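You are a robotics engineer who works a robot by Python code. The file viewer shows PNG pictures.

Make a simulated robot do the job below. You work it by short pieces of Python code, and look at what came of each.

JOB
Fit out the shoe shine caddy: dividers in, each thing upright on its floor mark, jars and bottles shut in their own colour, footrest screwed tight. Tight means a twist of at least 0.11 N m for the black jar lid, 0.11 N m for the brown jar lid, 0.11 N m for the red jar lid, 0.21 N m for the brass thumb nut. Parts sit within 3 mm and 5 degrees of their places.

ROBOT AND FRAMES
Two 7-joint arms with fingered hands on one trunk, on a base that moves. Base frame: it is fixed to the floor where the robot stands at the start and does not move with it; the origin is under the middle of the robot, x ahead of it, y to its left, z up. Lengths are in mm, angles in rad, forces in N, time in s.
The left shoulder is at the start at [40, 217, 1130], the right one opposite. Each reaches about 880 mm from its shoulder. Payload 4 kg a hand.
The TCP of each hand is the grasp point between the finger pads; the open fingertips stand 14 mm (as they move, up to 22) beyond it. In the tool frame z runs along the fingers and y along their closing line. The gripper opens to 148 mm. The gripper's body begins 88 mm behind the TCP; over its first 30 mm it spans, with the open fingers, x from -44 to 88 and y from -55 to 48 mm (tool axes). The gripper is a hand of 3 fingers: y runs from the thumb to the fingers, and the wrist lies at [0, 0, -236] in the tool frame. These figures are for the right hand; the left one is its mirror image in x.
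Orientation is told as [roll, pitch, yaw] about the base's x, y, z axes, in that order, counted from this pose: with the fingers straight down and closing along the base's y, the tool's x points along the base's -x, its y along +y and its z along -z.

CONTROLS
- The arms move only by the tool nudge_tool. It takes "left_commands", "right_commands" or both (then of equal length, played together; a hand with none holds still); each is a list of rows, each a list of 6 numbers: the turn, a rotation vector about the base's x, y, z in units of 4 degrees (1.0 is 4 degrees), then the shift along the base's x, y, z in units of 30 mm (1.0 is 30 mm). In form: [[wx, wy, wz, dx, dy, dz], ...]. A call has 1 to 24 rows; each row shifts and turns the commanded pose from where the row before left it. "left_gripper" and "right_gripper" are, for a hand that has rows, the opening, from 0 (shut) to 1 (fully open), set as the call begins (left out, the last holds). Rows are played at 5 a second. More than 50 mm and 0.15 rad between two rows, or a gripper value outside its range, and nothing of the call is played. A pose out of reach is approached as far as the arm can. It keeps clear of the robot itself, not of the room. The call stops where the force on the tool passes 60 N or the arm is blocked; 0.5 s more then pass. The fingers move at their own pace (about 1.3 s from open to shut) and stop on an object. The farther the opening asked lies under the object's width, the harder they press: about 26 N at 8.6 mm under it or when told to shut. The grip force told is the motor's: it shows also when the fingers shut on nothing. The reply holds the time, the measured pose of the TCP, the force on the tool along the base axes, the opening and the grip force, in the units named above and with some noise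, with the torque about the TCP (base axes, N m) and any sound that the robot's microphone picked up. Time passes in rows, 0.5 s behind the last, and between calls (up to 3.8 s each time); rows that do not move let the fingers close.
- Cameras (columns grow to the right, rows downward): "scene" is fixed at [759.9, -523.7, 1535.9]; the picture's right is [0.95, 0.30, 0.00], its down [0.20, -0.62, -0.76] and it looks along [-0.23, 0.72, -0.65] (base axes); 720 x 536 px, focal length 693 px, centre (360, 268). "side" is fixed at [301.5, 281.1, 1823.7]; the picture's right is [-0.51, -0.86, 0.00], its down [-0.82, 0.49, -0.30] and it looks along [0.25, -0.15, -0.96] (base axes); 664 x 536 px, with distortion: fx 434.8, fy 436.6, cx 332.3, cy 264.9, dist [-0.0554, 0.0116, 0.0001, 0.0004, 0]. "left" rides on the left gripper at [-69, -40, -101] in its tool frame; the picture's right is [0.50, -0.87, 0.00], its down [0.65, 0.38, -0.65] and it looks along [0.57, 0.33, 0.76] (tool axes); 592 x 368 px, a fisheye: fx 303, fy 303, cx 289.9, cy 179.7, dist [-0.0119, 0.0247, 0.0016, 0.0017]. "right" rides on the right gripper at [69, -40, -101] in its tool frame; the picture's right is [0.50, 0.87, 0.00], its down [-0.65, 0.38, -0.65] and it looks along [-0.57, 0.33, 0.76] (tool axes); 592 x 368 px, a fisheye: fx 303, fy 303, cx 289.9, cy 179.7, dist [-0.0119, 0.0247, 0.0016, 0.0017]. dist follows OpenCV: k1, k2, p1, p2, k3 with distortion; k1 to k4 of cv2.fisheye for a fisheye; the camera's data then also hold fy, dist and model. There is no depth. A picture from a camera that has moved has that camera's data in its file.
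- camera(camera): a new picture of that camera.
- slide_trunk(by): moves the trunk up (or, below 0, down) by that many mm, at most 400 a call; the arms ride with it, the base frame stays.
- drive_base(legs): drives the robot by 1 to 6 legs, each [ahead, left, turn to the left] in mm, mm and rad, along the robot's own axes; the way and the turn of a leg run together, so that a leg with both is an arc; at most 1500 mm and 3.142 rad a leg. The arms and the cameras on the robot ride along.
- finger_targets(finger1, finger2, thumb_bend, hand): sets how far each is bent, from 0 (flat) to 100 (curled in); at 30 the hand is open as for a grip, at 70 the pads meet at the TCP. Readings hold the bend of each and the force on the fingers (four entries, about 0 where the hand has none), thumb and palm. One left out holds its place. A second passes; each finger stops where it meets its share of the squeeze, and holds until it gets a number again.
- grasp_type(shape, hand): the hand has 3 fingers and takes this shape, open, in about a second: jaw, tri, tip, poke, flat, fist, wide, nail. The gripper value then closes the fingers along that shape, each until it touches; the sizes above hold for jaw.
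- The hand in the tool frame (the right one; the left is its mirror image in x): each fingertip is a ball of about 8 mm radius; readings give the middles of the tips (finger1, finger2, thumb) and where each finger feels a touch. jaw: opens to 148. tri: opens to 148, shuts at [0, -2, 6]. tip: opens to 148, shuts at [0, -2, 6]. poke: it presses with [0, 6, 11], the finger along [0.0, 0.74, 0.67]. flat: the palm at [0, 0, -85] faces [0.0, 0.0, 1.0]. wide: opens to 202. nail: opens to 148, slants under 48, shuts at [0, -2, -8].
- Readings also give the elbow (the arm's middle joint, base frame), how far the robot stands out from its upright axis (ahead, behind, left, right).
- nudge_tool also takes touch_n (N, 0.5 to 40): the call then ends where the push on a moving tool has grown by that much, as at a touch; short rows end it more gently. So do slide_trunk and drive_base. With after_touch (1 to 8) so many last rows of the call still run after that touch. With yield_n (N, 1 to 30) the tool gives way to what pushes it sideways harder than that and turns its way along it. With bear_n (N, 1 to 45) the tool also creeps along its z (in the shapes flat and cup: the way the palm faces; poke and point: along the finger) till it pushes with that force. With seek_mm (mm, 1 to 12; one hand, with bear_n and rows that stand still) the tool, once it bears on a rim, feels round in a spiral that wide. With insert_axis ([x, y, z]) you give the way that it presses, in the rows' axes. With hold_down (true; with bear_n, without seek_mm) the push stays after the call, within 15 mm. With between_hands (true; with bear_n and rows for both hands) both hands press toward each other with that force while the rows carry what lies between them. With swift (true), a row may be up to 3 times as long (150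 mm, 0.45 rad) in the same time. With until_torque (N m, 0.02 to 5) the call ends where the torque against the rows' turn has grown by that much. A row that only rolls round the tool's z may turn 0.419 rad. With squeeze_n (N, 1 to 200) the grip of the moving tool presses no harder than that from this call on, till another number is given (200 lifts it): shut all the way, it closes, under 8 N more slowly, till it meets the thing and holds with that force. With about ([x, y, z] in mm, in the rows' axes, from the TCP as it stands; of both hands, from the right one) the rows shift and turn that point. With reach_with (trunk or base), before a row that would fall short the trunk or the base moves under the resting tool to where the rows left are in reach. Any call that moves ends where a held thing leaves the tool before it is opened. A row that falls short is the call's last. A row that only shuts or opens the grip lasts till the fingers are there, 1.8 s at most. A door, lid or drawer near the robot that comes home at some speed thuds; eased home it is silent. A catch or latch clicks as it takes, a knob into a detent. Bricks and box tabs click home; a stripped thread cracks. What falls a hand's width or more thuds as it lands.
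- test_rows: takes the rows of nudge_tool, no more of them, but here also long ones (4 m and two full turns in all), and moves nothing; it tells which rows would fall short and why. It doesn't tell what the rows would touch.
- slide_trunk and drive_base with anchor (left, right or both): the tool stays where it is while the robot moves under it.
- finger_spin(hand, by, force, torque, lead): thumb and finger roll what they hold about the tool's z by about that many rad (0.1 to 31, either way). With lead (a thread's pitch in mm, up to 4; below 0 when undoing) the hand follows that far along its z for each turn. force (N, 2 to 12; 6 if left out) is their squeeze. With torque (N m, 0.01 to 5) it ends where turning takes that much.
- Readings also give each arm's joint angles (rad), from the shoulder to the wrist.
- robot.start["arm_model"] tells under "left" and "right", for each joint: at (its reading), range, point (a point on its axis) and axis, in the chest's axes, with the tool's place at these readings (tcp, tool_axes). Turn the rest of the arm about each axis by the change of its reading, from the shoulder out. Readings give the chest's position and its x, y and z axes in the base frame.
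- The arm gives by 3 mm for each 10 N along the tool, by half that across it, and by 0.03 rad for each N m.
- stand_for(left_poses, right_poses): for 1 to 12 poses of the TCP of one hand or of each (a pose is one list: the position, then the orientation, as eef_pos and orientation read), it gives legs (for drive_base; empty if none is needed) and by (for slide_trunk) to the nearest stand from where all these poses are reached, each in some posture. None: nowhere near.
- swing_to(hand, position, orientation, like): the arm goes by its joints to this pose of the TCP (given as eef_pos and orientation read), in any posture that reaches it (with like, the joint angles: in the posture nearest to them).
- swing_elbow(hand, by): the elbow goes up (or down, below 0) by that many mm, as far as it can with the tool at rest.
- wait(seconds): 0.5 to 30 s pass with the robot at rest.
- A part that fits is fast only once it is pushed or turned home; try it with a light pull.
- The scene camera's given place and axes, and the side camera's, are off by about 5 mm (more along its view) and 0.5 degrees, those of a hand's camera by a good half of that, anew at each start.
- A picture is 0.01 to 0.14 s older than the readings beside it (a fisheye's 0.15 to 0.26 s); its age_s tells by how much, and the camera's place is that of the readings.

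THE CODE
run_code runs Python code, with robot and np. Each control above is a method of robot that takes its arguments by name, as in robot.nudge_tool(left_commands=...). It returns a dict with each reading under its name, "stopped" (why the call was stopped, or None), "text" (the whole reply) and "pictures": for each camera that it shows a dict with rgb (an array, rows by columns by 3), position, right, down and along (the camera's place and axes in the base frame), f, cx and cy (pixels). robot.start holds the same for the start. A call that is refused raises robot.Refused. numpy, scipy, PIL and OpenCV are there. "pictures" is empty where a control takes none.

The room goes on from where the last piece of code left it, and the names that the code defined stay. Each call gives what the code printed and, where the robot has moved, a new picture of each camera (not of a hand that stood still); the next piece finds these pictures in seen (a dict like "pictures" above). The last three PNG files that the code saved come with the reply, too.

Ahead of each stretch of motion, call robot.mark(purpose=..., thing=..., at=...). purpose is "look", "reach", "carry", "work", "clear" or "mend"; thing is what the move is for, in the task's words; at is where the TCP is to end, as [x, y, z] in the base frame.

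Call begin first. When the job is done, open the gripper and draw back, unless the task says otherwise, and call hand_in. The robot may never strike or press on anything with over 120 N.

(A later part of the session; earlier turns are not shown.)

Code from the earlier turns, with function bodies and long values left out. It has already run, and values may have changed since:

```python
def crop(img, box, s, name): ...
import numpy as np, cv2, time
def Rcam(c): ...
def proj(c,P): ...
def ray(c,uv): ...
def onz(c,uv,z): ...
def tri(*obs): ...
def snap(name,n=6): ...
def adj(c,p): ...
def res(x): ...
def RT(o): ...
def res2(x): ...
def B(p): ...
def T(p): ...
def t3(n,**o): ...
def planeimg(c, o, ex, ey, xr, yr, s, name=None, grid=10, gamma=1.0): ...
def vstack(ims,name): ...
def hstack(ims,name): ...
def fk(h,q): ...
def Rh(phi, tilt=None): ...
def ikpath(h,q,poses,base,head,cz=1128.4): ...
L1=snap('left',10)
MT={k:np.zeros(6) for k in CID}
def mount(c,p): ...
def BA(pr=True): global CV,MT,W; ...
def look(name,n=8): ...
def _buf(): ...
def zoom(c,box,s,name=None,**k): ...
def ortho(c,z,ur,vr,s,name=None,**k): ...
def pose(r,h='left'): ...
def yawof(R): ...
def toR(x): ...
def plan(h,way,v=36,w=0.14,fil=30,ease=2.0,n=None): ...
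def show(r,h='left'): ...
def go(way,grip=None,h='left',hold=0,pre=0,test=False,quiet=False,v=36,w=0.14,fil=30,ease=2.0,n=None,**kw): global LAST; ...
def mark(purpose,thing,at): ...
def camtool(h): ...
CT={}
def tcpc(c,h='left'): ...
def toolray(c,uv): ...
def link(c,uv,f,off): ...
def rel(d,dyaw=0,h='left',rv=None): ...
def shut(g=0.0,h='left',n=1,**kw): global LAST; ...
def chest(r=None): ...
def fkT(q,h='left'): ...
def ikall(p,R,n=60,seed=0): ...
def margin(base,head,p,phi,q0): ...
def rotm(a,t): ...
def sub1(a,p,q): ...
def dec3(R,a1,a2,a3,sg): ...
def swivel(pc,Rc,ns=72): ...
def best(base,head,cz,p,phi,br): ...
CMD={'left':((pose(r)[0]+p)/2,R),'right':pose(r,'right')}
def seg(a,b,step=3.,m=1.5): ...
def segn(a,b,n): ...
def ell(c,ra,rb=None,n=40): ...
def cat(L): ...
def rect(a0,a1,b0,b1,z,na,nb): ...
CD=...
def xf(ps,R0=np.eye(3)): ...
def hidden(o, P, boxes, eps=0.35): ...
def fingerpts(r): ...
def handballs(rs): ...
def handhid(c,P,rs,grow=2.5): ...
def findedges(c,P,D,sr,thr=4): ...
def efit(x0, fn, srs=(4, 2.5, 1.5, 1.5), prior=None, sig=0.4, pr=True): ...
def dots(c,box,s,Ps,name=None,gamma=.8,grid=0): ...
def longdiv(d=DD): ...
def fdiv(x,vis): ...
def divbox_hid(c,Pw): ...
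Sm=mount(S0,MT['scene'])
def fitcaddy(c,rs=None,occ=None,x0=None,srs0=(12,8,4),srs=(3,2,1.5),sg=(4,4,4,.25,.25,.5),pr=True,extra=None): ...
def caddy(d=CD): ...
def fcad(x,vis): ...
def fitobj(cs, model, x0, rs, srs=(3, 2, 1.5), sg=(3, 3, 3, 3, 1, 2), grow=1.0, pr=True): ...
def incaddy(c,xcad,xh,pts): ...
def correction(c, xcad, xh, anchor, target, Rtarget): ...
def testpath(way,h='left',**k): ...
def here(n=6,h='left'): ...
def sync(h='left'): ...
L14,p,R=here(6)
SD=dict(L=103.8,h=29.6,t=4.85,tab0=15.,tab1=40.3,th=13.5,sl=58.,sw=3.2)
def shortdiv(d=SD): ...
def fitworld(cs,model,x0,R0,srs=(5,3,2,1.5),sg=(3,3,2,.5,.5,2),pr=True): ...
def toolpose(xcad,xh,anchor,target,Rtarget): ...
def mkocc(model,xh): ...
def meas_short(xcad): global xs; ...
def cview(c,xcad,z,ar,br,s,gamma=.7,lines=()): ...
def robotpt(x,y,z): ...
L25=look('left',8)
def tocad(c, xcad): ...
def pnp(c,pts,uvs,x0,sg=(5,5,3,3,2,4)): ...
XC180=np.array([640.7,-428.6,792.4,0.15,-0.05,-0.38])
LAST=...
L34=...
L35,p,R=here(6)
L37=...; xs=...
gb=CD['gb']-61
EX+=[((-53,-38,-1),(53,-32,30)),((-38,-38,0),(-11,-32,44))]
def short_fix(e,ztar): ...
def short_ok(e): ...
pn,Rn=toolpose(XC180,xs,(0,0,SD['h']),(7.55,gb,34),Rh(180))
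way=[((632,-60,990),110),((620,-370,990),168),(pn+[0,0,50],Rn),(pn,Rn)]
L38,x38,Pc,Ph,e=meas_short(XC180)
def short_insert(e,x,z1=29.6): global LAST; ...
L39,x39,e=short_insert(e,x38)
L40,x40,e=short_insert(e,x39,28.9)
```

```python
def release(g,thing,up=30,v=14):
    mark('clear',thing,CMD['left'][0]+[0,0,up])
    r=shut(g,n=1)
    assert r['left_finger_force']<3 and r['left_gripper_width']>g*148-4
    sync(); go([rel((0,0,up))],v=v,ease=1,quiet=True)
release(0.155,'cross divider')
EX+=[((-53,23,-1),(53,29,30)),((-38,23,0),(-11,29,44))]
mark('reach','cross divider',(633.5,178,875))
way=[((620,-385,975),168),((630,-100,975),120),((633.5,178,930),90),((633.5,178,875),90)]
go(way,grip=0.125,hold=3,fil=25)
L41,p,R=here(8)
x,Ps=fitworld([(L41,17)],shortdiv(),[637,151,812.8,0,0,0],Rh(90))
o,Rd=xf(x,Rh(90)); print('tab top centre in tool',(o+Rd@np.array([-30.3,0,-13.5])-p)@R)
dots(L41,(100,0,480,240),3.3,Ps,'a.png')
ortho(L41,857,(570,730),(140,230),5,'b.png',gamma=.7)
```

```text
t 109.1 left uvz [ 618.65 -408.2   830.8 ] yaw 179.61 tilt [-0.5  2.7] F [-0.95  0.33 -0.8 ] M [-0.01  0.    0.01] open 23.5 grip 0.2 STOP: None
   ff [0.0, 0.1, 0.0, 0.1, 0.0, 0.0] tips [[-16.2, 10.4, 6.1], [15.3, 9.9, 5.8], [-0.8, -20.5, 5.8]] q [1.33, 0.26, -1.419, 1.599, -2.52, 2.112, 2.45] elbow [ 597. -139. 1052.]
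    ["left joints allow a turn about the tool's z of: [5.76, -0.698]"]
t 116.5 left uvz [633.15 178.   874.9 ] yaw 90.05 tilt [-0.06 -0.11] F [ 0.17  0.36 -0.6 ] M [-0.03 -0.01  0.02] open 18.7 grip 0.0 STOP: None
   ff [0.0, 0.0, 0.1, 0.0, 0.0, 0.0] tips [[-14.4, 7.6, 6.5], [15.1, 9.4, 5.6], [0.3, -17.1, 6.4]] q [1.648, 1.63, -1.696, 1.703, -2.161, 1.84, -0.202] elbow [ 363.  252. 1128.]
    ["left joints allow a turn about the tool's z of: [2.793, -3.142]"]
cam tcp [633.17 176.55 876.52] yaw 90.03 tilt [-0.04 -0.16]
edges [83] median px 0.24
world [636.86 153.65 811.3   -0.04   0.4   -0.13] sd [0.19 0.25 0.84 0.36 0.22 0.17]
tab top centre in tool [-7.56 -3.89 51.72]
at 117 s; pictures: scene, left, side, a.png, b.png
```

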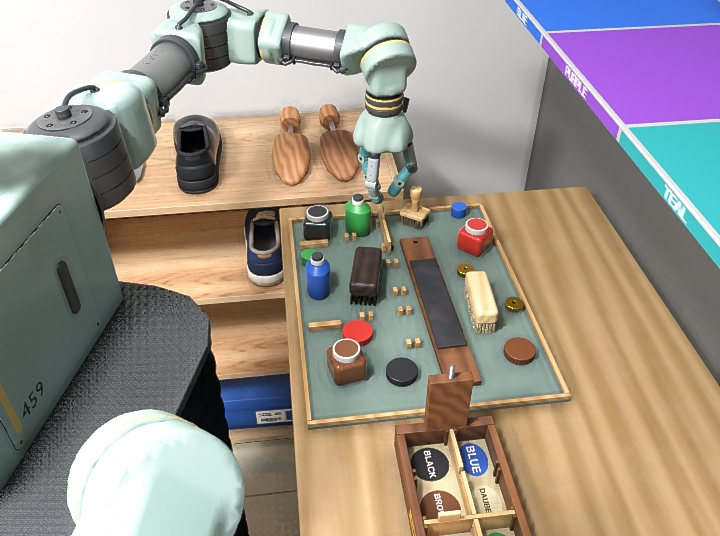

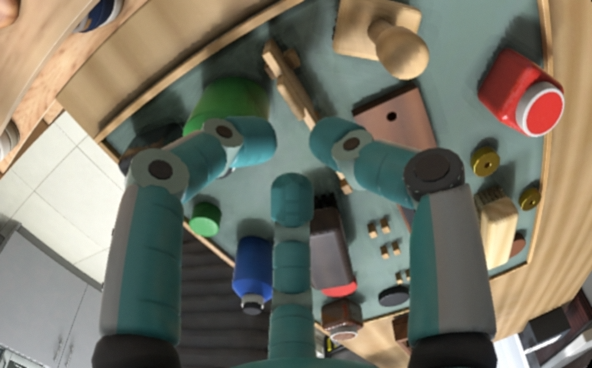

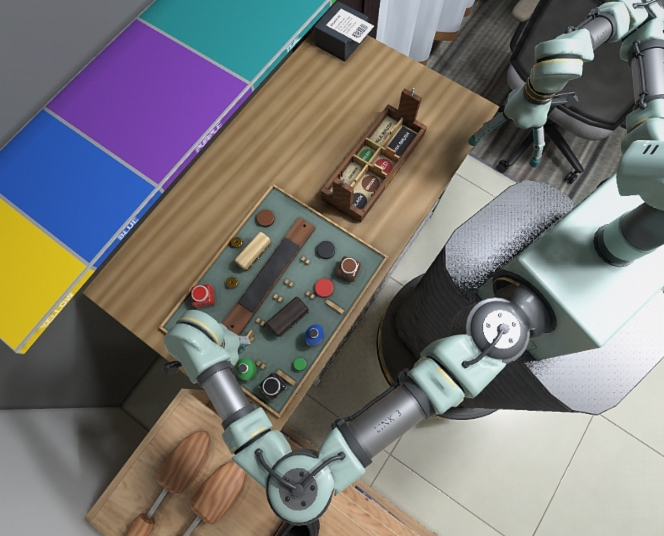

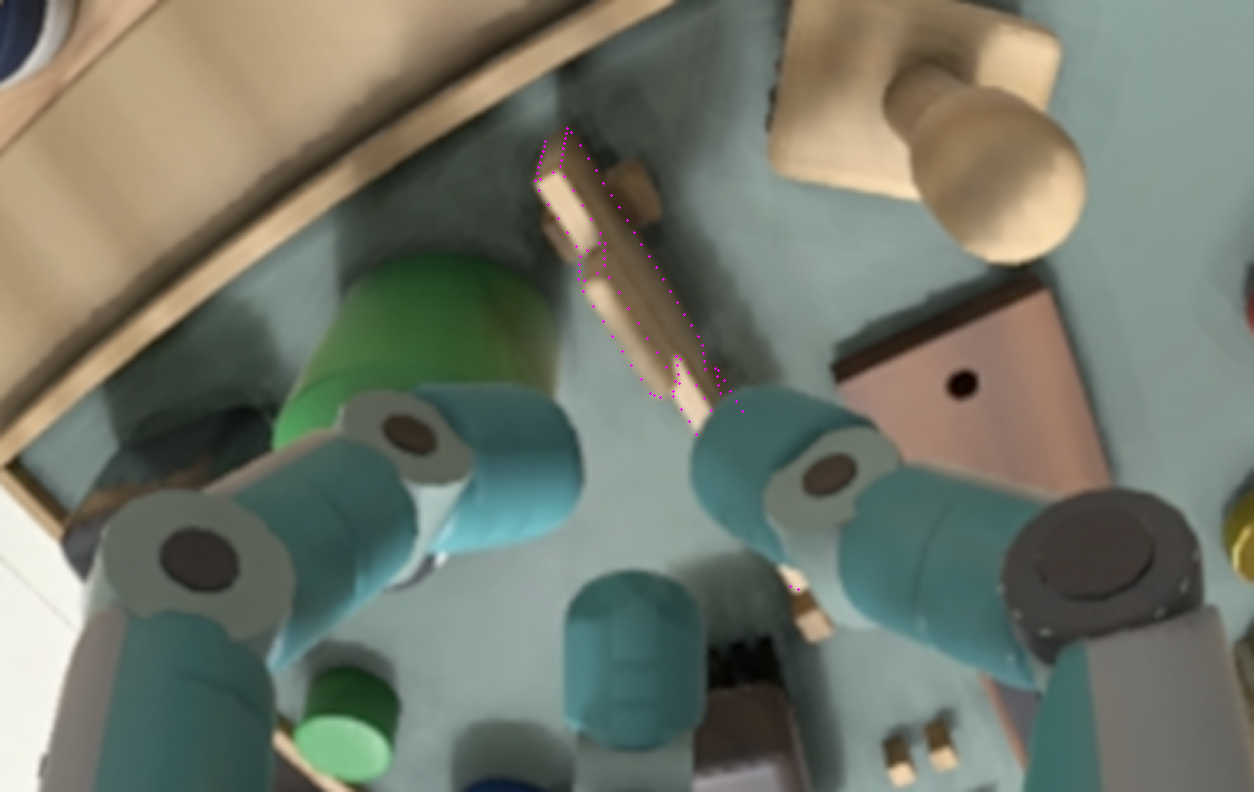

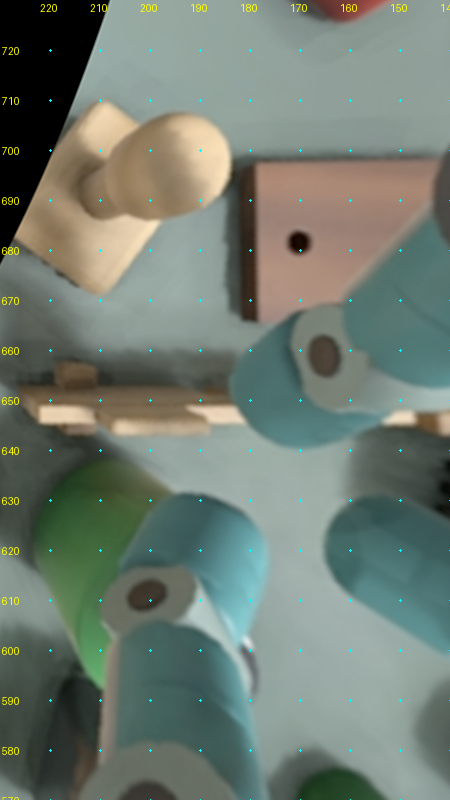

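```python
go([rel((0,3.5,-30),rv=(4,0,0)),rel((0,3.8,-52.2),rv=(4,0,0))],v=8,ease=1,fil=3,touch_n=3,hold=2)
L42,p,R=here(4)
xs2,Ph=fitobj([L42],shortdiv(),[26,-3.8,13,0,-4,0],17,srs=(8,5,3,1.5),sg=(3,2,2,3,3,3))
dots(L42,(200,40,400,280),3.5,[Ph],'a.png');
```

```text
t 119.3 left uvz [632.61 181.34 821.5 ] yaw 90.05 tilt [-0.29  4.06] F [-0.1   0.49 -0.7 ] M [ 0.   -0.02  0.04] open 18.7 grip 0.1 STOP: None
   ff [0.1, 0.1, 0.1, 0.0, 0.1, 0.0] tips [[-14.4, 7.6, 6.5], [15.1, 9.4, 5.6], [0.3, -17.1, 6.4]] q [1.545, 1.6, -1.777, 1.714, -2.161, 1.637, -0.054] elbow [ 370.  249. 1123.]
    ["left joints allow a turn about the tool's z of: [2.793, -2.967]"]
cam tcp [632.12 180.32 822.01] yaw 90.11 tilt [-0.12  4.07]
edges [110] median px 0.21
held [28.12 -4.65 10.07  1.03  3.3   0.13] sd [0.17 0.12 0.37 0.21 0.32 0.11]
at 119 s; pictures: scene, left, side, a.png
```

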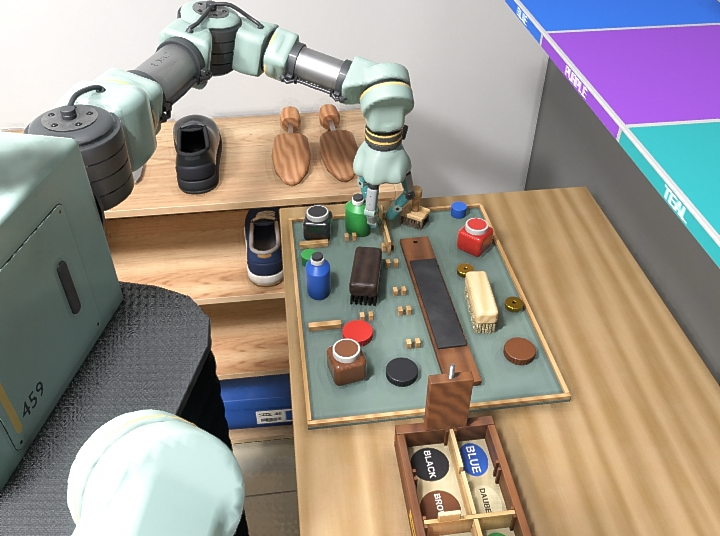

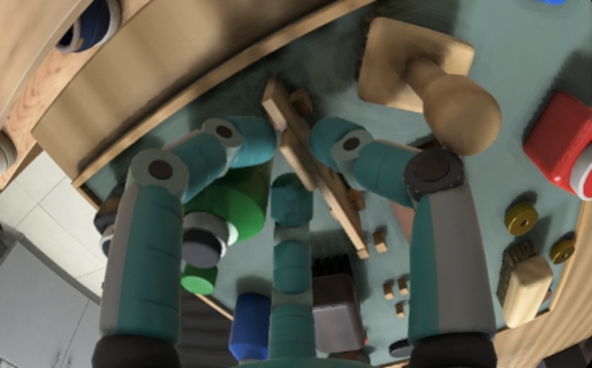

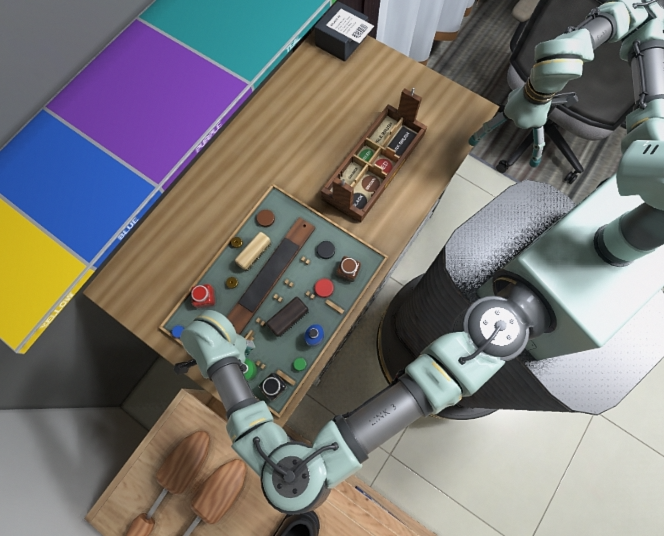

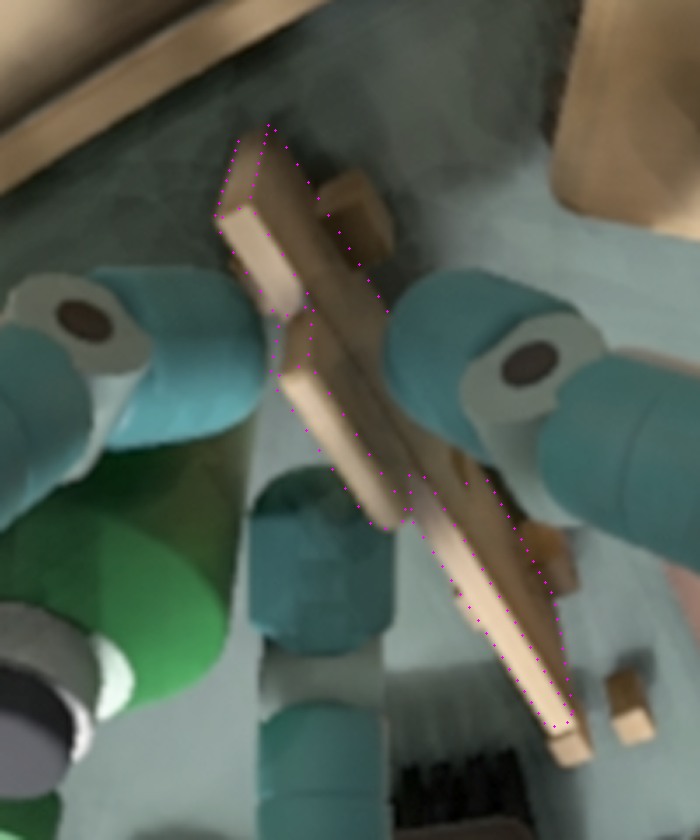

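```python
go([rel((0.5,0,2.8))],v=3,ease=0,quiet=True)
r=shut(0.0,n=2)
mark('carry','cross divider',(620,-346,866))
go([rel((0,-2,60))],v=16,ease=1,hold=2)
L43,p,R=here(6)
xs,Ph=fitobj([L43],shortdiv(),[28,-3.8,11.5,-1,3.5,0],9,srs=(6,4,2,1.5),sg=(3,2,2,3,3,3))
dots(L43,(200,40,400,280),3,[Ph],'a.png')
gb=CD['gb']
pn,Rn=toolpose(XC180,xs,(0,0,SD['h']),(7.55,gb,33),Rh(180)); print(pn,yawof(Rn),Rn[:,2])
way=[((632,60,990),105),((622,-300,990),165),(pn+[0,-6,105],Rn),(pn+[0,-3,30],Rn),(pn,Rn)]
Pp,Rr=go(way,fil=15,test=True); print(Pp[-9:])
```

```text
t 121.1 left uvz [633.33 182.88 825.7 ] yaw 90.05 tilt [-0.18  4.06] F [ 0.54 -0.03 -0.1 ] M [ 0.   -0.04 -0.02] open 5.8 grip 25.8 STOP: None
   ff [0.0, 15.1, 0.1, 0.1, 14.2, 0.1] tips [[-6.5, 5.5, 4.3], [4.7, 3.8, 5.7], [0.1, -10.5, 6.3]] q [1.548, 1.599, -1.773, 1.71, -2.162, 1.646, -0.063] elbow [ 371.  249. 1124.]
    ["left joints allow a turn about the tool's z of: [2.793, -2.967]", 'left_touch: [-, [2.8, 1.2, 5.1], [-0.2, -5.7, 4.9]]']
t 122.7 left uvz [634.09 181.2  887.  ] yaw 89.94 tilt [-0.17  4.06] F [-0.61 -0.6  -0.3 ] M [-0.03 -0.03  0.05] open 5.9 grip 25.9 STOP: None
   ff [0.1, 0.1, 0.1, 0.0, 24.4, 0.1] tips [[-5.7, 4.8, 4.2], [5.4, 5.0, 4.2], [-0.2, -10.3, 4.8]] q [1.607, 1.62, -1.63, 1.738, -2.26, 1.918, -0.195] elbow [ 364.  249. 1129.]
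    ["left joints allow a turn about the tool's z of: [2.793, -3.142]", 'left_touch: [-, -, [0.0, -5.7, 4.7]]']
cam tcp [633.21 179.17 886.87] yaw 90.04 tilt [-0.15  4.04]
edges [108] median px 0.16
held [27.15 -3.76  9.34 -1.14  3.13  0.22] sd [0.17 0.11 0.32 0.15 0.23 0.08]
[ 622.15 -345.61  865.93] 179.87593860655056 [-0.05  0.02 -1.  ]
22 rows every row is in reach
left fingertips at the last pose, as now bent (base frame): [[707.0, -58.0, 862.0], [716.0, -53.0, 862.0], [705.0, -42.0, 861.0]]
[[ 623.96 -229.46  990.  ]
 [ 623.   -263.85  990.  ]
 [ 622.13 -298.2   989.07]
 [ 622.07 -325.33  980.64]
 [ 622.14 -348.44  968.41]
 [ 622.15 -350.16  934.56]
 [ 622.15 -348.67  900.19]
 [ 622.15 -346.75  877.34]
 [ 622.15 -345.61  865.93]]
at 123 s; pictures: scene, left, side, a.png
```

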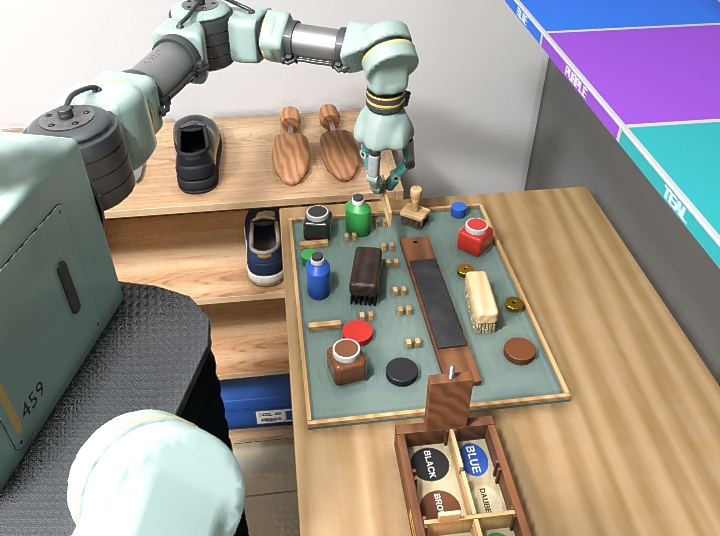

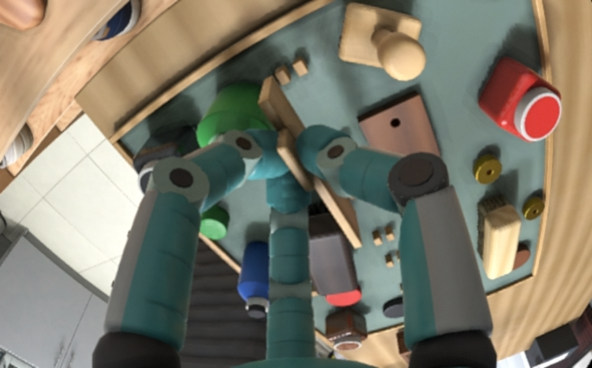

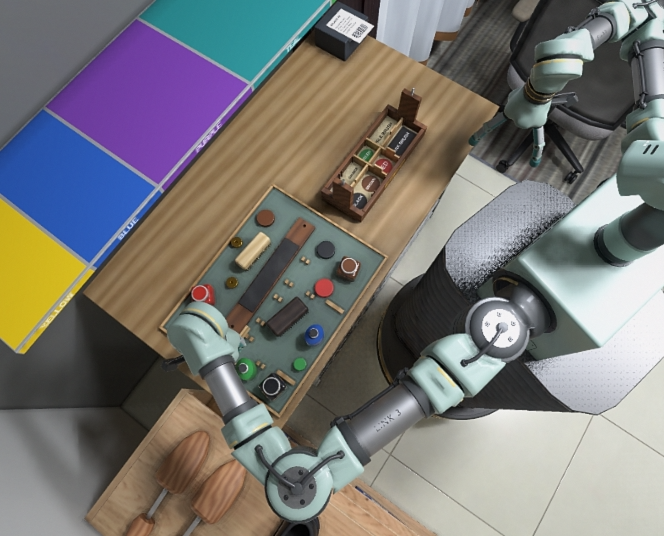

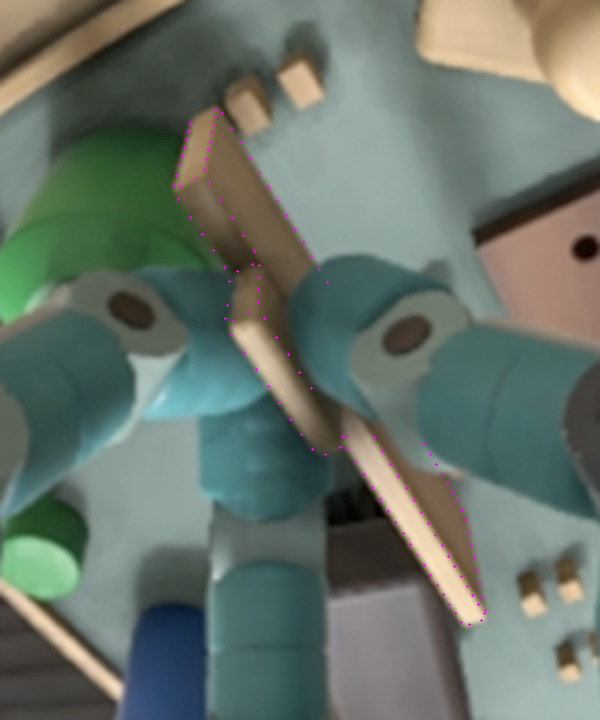

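```python
go(way,fil=15,hold=3)
L44,x44,Pc,Ph,e=meas_short(XC180); print(short_ok(e))
dots(L44,(100,0,500,280),2.5,[Pc,Ph],'a.png');
```

```text
t 128.4 left uvz [ 620.98 -345.95  865.7 ] yaw 179.79 tilt [-2.97  1.16] F [-0.59  0.16  0.  ] M [-0.01  0.02 -0.01] open 5.9 grip 26.2 STOP: None
   ff [0.1, 0.1, 0.0, 0.0, 24.3, 0.0] tips [[-5.7, 4.8, 4.2], [4.3, 5.3, 4.0], [-0.2, -10.3, 4.8]] q [1.332, 0.435, -1.307, 1.758, -2.505, 2.232, 2.36] elbow [ 603.  -75. 1056.]
    ["left joints allow a turn about the tool's z of: [5.585, -0.873]", 'left_touch: [-, -, [-0.4, -6.1, 5.3]]']
cam tcp [ 620.25 -346.71  866.65] yaw 179.76 tilt [-3.1   1.11]
held [27.57 -3.67  9.98 -0.89  3.23 -0.03] caddy [ 638.71 -429.88  793.03    0.19    0.12   -0.35]
[[-49.97  87.09  32.11]
 [  8.03  87.19  32.36]
 [ 53.82  87.27  32.56]
 [  7.9   87.18  61.96]] centre a 1.93 groove 87.12
True
at 128 s; pictures: scene, left, side, a.png
```

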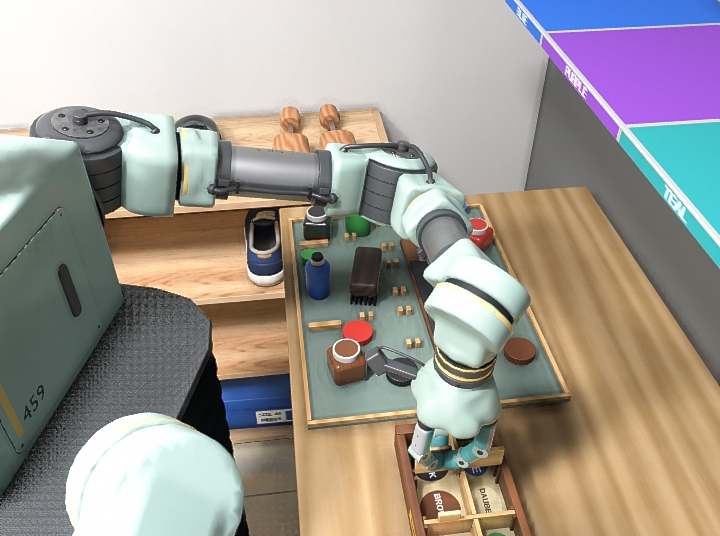

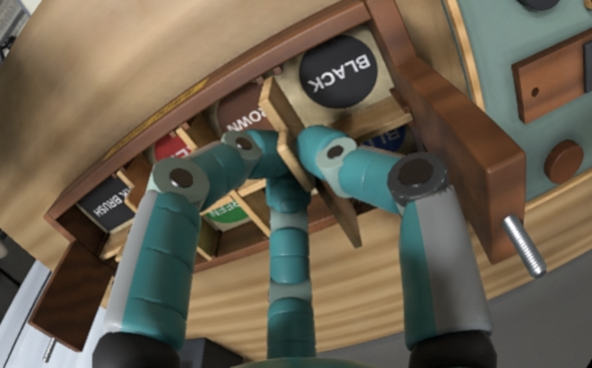

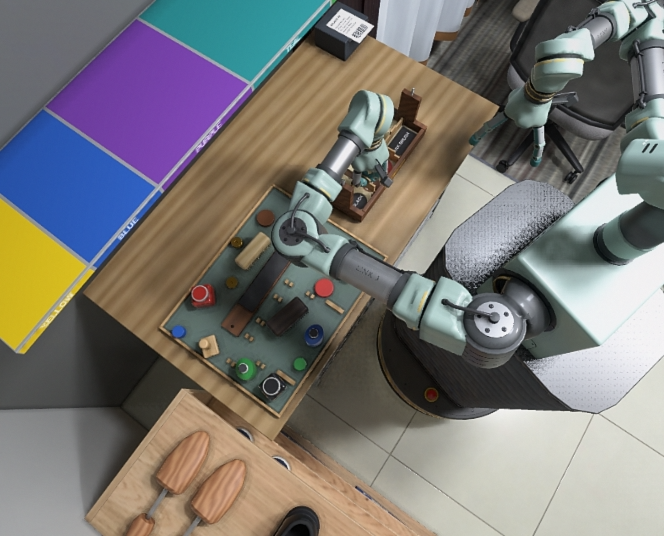

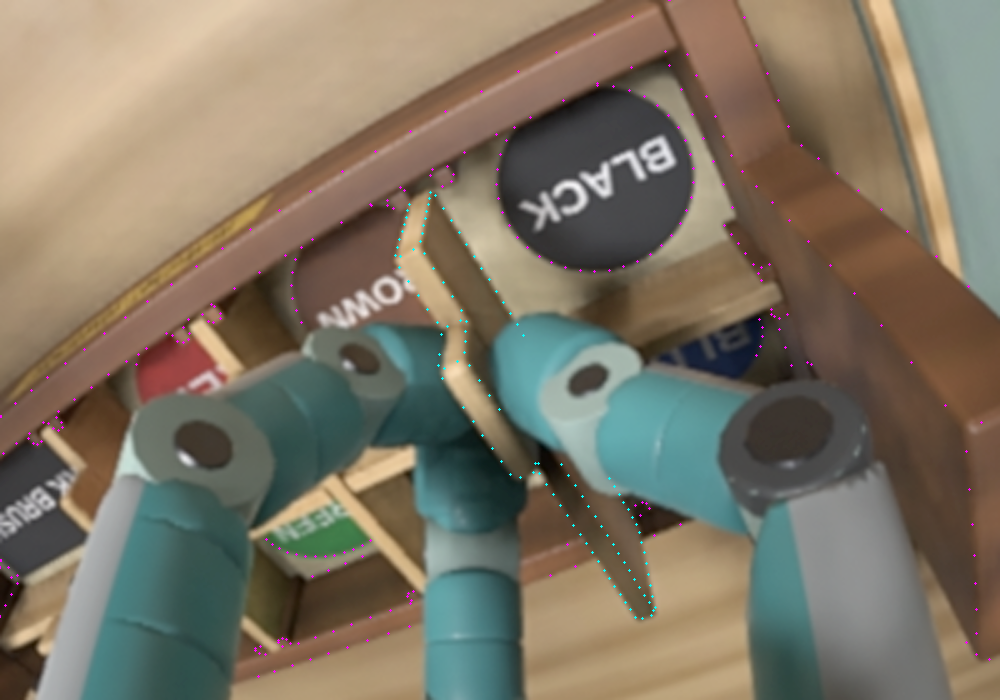

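```python
mark('work','cross divider',(620,-346,831))
L45,x45,e=short_insert(e,x44,29.2)
if e[1,2]>20 and not LAST['stopped'] and e[1,2]>28.3:
    L45,x45,e=short_insert(e,x45,28.7)
```

```text
fix [-0.15 -0.02 -3.03] [0.   0.45 0.  ]
cam tcp [ 621.54 -347.52  862.33] yaw 179.83 tilt [-3.72  1.17]
held [27.73 -3.59 10.16 -0.82  3.29 -0.07] caddy [ 640.33 -431.03  791.28    0.13    0.15   -0.24]
[[-50.42  87.42  29.68]
 [  7.58  87.5   29.4 ]
 [ 53.38  87.57  29.17]
 [  7.72  87.4   59.  ]] centre a 1.48 groove 87.12
fix [-0.03 -0.34 -0.85] [0 0 0]
cam tcp [ 621.46 -347.38  861.97] yaw 179.81 tilt [-3.68  1.16]
held [27.7  -3.59 10.17 -0.88  3.34 -0.05] caddy [ 639.38 -430.15  792.27    0.11    0.14   -0.27]
[[-49.57  86.63  28.32]
 [  8.43  86.72  28.1 ]
 [ 54.23  86.78  27.93]
 [  8.54  86.64  57.7 ]] centre a 2.33 groove 87.12
at 130 s; pictures: scene, left, side
```

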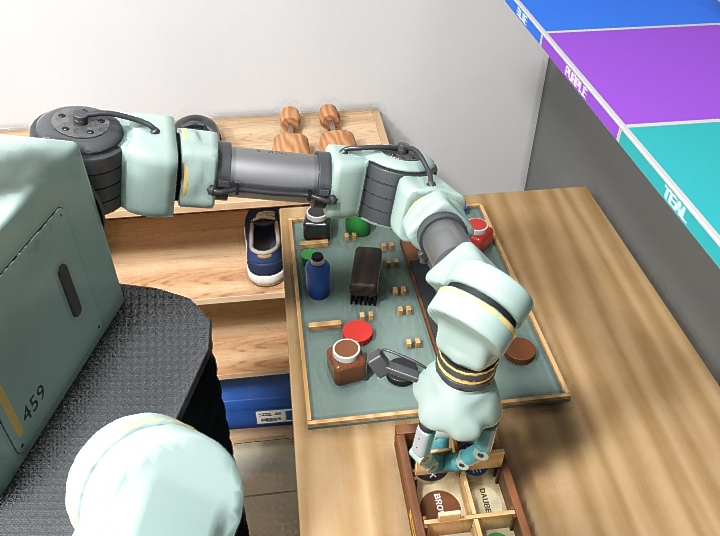

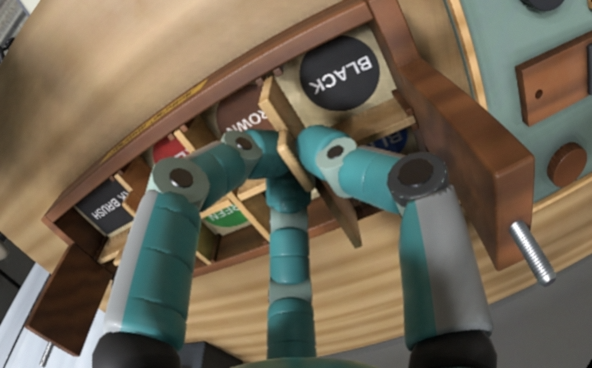

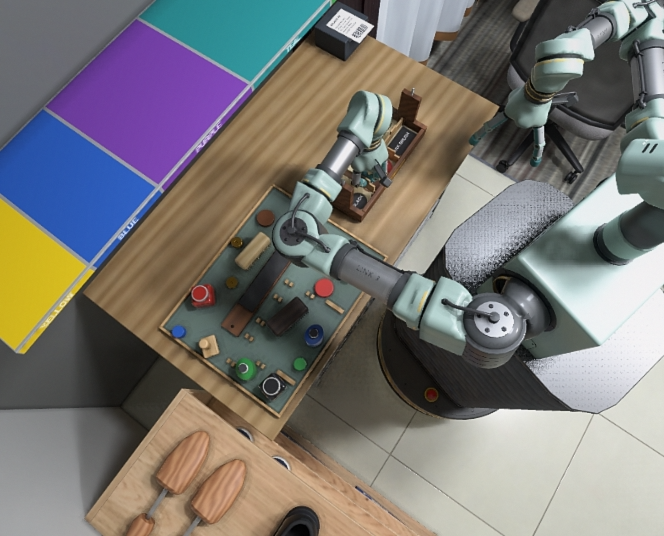

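```python
go([rel((-0.7,0.3,0.0)),rel((-0.7,0.3,-6))],v=1.2,ease=0,fil=0,touch_n=3,hold=2)
L46,x46,Pc,Ph,e=meas_short(x45)
if not LAST['stopped'] and max(e[0,2],e[2,2])<25:
    go([rel((0,0,-27))],v=3.2,ease=0,touch_n=4,hold=2)
    LAST=robot.wait(seconds=0.5)
    L46,x46,Pc,Ph,e=meas_short(x46)
```

```text
t 131.8 left uvz [ 619.88 -346.65  856.3 ] yaw 179.79 tilt [-3.72  1.16] F [ 0.65  0.91 -0.1 ] M [ 0.03 -0.04  0.04] open 5.9 grip 26.4 STOP: None
   ff [0.0, 0.0, 0.1, 0.2, 24.2, 0.1] tips [[-5.7, 4.8, 4.2], [4.3, 5.3, 4.0], [-0.2, -10.3, 4.8]] q [1.314, 0.433, -1.311, 1.747, -2.506, 2.22, 2.358] elbow [ 599.  -76. 1050.]
    ["left joints allow a turn about the tool's z of: [5.585, -0.873]", 'left_touch: [-, -, [0.3, -5.7, 5.6]]']
cam tcp [ 621.91 -345.4   856.43] yaw 179.82 tilt [-3.63  1.31]
held [27.73 -3.57 10.16 -0.89  3.34 -0.06] caddy [ 641.17 -428.53  792.29    0.24    0.09   -0.29]
[[-50.84  87.07  22.57]
 [  7.16  87.19  22.36]
 [ 52.95  87.28  22.2 ]
 [  7.26  87.11  51.96]] centre a 1.06 groove 87.12
t 134.5 left uvz [ 620.32 -346.64  832.3 ] yaw 179.79 tilt [-3.72  1.16] F [-0.62 -0.37  1.3 ] M [-0.02 -0.05 -0.03] open 6.0 grip 25.8 STOP: stopped in row 11 (left hand): the force on the tool changed by as much as was asked; the commanded pose now lies on the row's line, as far along as the tool got
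   ff [0.0, 0.0, 0.0, 0.0, 24.7, 0.1] tips [[-5.7, 4.8, 4.2], [4.3, 5.3, 4.0], [-0.2, -10.3, 4.8]] q [1.267, 0.433, -1.321, 1.735, -2.529, 2.176, 2.365] elbow [ 596.  -73. 1035.]
    ["left joints allow a turn about the tool's z of: [5.76, -0.873]", "stopped in row 11 (left hand): the force on the tool changed by as much as was asked; the commanded pose now lies on the row's line, as far along as the tool got", 'left_touch: [-, -, [0.1, -5.6, 5.5]]']
cam tcp [ 621.94 -346.58  832.06] yaw 179.85 tilt [-3.5   1.18]
held [27.65 -3.36 10.28 -1.07  3.17  0.18] caddy [ 640.91 -430.17  792.48    0.17    0.01   -0.26]
[[-50.57  87.27  -1.81]
 [  7.43  87.17  -2.14]
 [ 53.23  87.09  -2.41]
 [  7.6   87.21  27.46]] centre a 1.33 groove 87.12
at 135 s; pictures: scene, left, side
```

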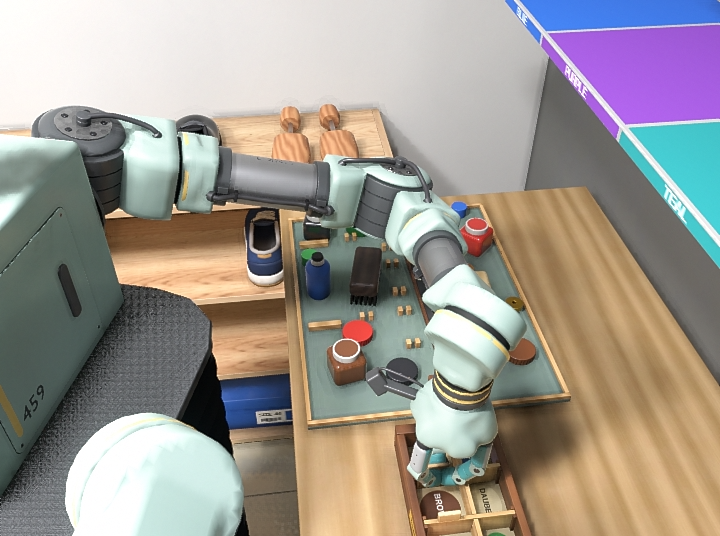

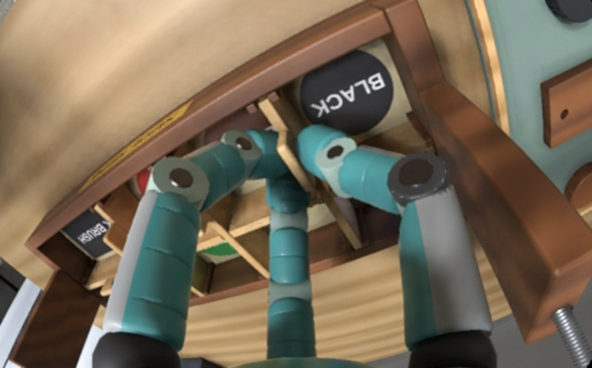

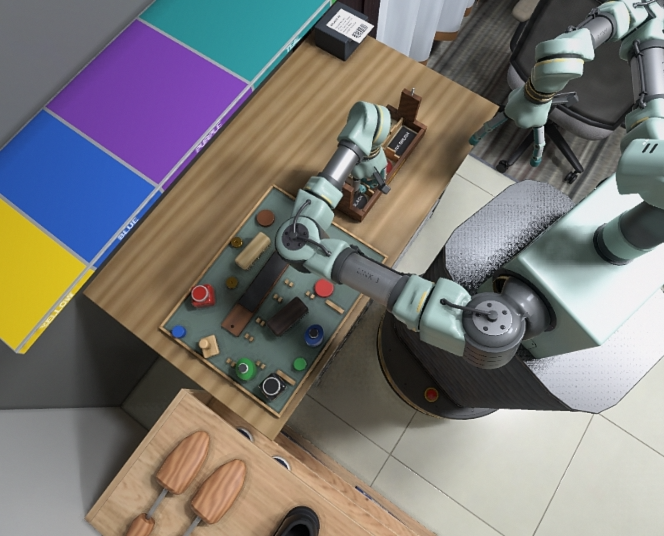

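```python
MT['left'][:3]+=CT['left'][1]@np.array([1.15,0.5,0]); print(MT['left'][:3])
def remount(c,h='left'):
    m=mount(c['raw'],MT[h]); m['raw']=c['raw']; return m
CP0=np.array([641.75,-429.8,792.2,0,0,-0.33])
hstack([zoom(L14,(0,0,130,190),4.5,gamma=.7),zoom(L34,(0,0,160,190),4.5,gamma=.7)],'a.png')
hstack([zoom(L42,(160,160,280,310),4.5,gamma=.7),zoom(L41,(170,190,290,330),5,gamma=.7)],'b.png')
```

```text
[-0.95 -3.45  2.24]
at 135 s; pictures: a.png, b.png
```

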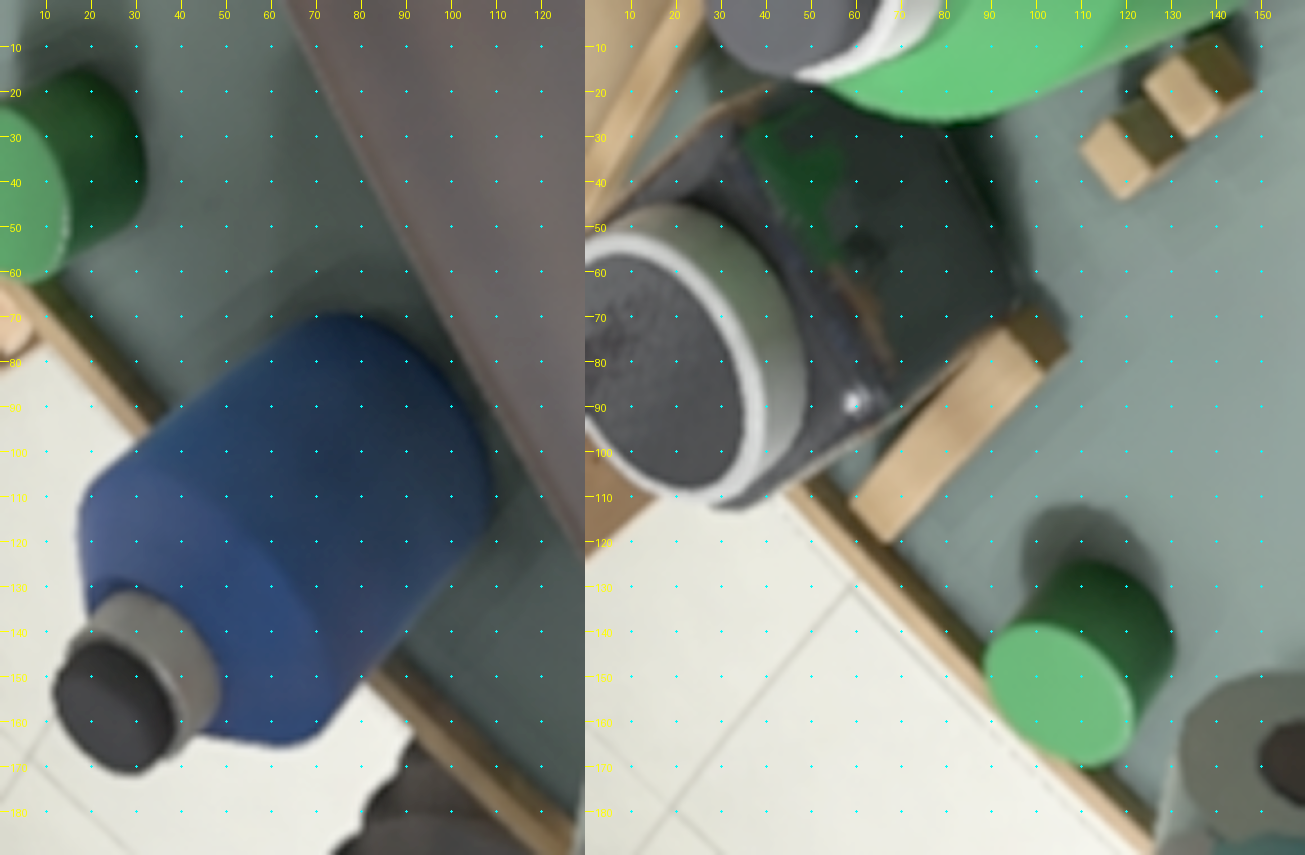

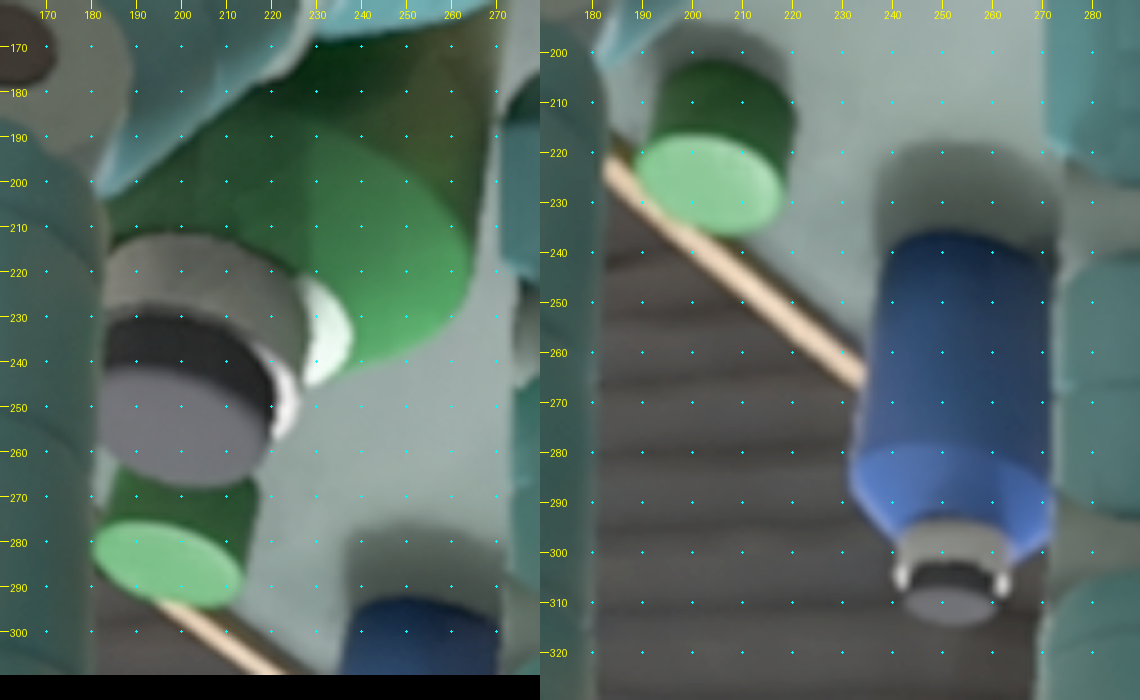

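```python
def lathe(prof,cam,n=36,nl=6):
    # prof: (r,z) from bottom to top; cam: camera place in the thing's frame
    E=[ell((0,0,z),r,n=n) for r,z in prof]
    d=max(np.hypot(cam[0],cam[1]),1e-6); a0=np.arctan2(cam[1],cam[0]); ok=[np.ones(n*len(prof),bool)]
    for (r0,z0),(r1,z1) in zip(prof[:-1],prof[1:]):
        k=(r1-r0)/(z1-z0) if abs(z1-z0)>1e-3 else 1e3
        cs_=(r0+k*(cam[2]-z0))/d; good=abs(cs_)<1 and abs(z1-z0)>1; da=np.arccos(np.clip(cs_,-1,1))
        for s in (1,-1):
            e=np.array([np.cos(a0+s*da),np.sin(a0+s*da)]); E.append(segn((*(e*r0),z0),(*(e*r1),z1+1e-4),nl)); ok.append(np.full(nl,good))
    P,D=cat(E); return P,D,np.concatenate(ok)
def lathehid(prof,cam,P,eps=.25):
    pr=np.array(prof,float); zs=pr[:,1]+np.arange(len(pr))*1e-4; D=cam-P; D/=np.linalg.norm(D,axis=1)[:,None]
    t=np.r_[np.arange(.6,6,.6),np.arange(6,110,1.5)]; Q=P[:,None]+D[:,None]*t[None,:,None]
    rr=np.interp(Q[...,2],zs,pr[:,0],left=-1,right=-1)
    return ((np.hypot(Q[...,0],Q[...,1])<rr-eps)&(Q[...,2]<zs[-1]-eps*.3)).any(1)
def latheview(c,prof,o,Rd,vis,rs=None,occ=None,n=36):
    cam=Rd.T@(T(c['position'])-o); P,D,ok=lathe(prof,cam,n); Pw=o+P@Rd.T; v=None
    if vis:
        v=ok&~lathehid(prof,cam,P)
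        if rs is not None: v&=~handhid(c,Pw,rs,1.5)
        if occ: v&=~occ(c,Pw)
    return (c,Pw,D@Rd.T,v)
def fitlathe(cs,pf,d0,o0,srs=(6,4,2,1.5),sgd=2.,sgo=(4,4,2),pr=True):
    nd=len(d0); x0=np.r_[o0,d0,np.zeros(3*len(cs))]
    def f(x,vis): return [latheview(c,pf(*x[3:3+nd]),x[:3]+x[3+nd+3*j:6+nd+3*j],np.eye(3),vis,rs) for j,(c,rs) in enumerate(cs)]
    x,sd=efit(x0,f,srs=srs,prior=lambda x:np.r_[(x[:3]-x0[:3])/np.array(sgo),(x[3:3+nd]-x0[3:3+nd])/sgd,x[3+nd:]/.7],pr=pr)
    if pr: print('at',x[:3],'dims',x[3:3+nd],'sd',sd[:3+nd])
    return x[:3],x[3:3+nd],[q[1][q[3]] for q in f(x,True)]
L14,L34,L41,L42,L25,L37,L43,L35=[remount(c) for c in (L14,L34,L41,L42,L25,L37,L43,L35)]; L1m=remount({'raw':L1})
pbot=lambda R,h1,rn,h2,h3,rs,h4:[(R,0),(R,h1),(rn,h2),(rn,h3),(rs,h3),(rs,h4)]
pcyl=lambda r,h:[(r,0),(r,h)]
ob,db,Pb=fitlathe([(L14,17),(L41,17),(L1m,82),(Sm,None)],pbot,[20,50,11,60,68,9,72],[511,36,783])
og,dg,Pg=fitlathe([(L34,17),(L41,17),(L37,9),(L1m,82)],pcyl,[14,18],[501.5,106,783])
ok_,dk_,Pk=fitlathe([(L25,14),(L34,17),(L1m,82),(Sm,None)],pcyl,[23,12],[610.5,-157.5,783])
on1,dn,Pn=fitlathe([(L34,17),(L35,19),(L37,9),(L41,17),(L1m,82)],pcyl,[14,13],[752,41.5,783])
hstack([dots(L14,(0,50,130,190),4,[Pb[0]]),dots(L34,(70,110,150,190),5,[Pg[0]]),dots(L25,(215,50,285,120),6,[Pk[0]])],'a.png')
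```

```text
edges [143, 150, 191, 173] median px 0.42
at [511.68  35.49 784.25] dims [22.99 50.34  9.87 60.62 68.92  9.56 68.87] sd [0.44 0.43 0.56 0.11 0.34 0.08 0.31 0.3  0.06 0.3 ]
edges [50, 61, 63, 62] median px 0.18
at [502.26 106.59 784.18] dims [13.82 18.78] sd [0.64 0.39 0.68 0.07 0.15]
edges [64, 67, 63, 62] median px 0.23
at [ 610.9  -156.32  784.62] dims [22.25 10.76] sd [0.37 0.42 0.56 0.07 0.22]
edges [58, 59, 60, 60, 65] median px 0.34
at [752.81  42.71 784.22] dims [13.2  12.76] sd [0.38 0.44 0.62 0.06 0.25]
at 135 s; pictures: a.png
```

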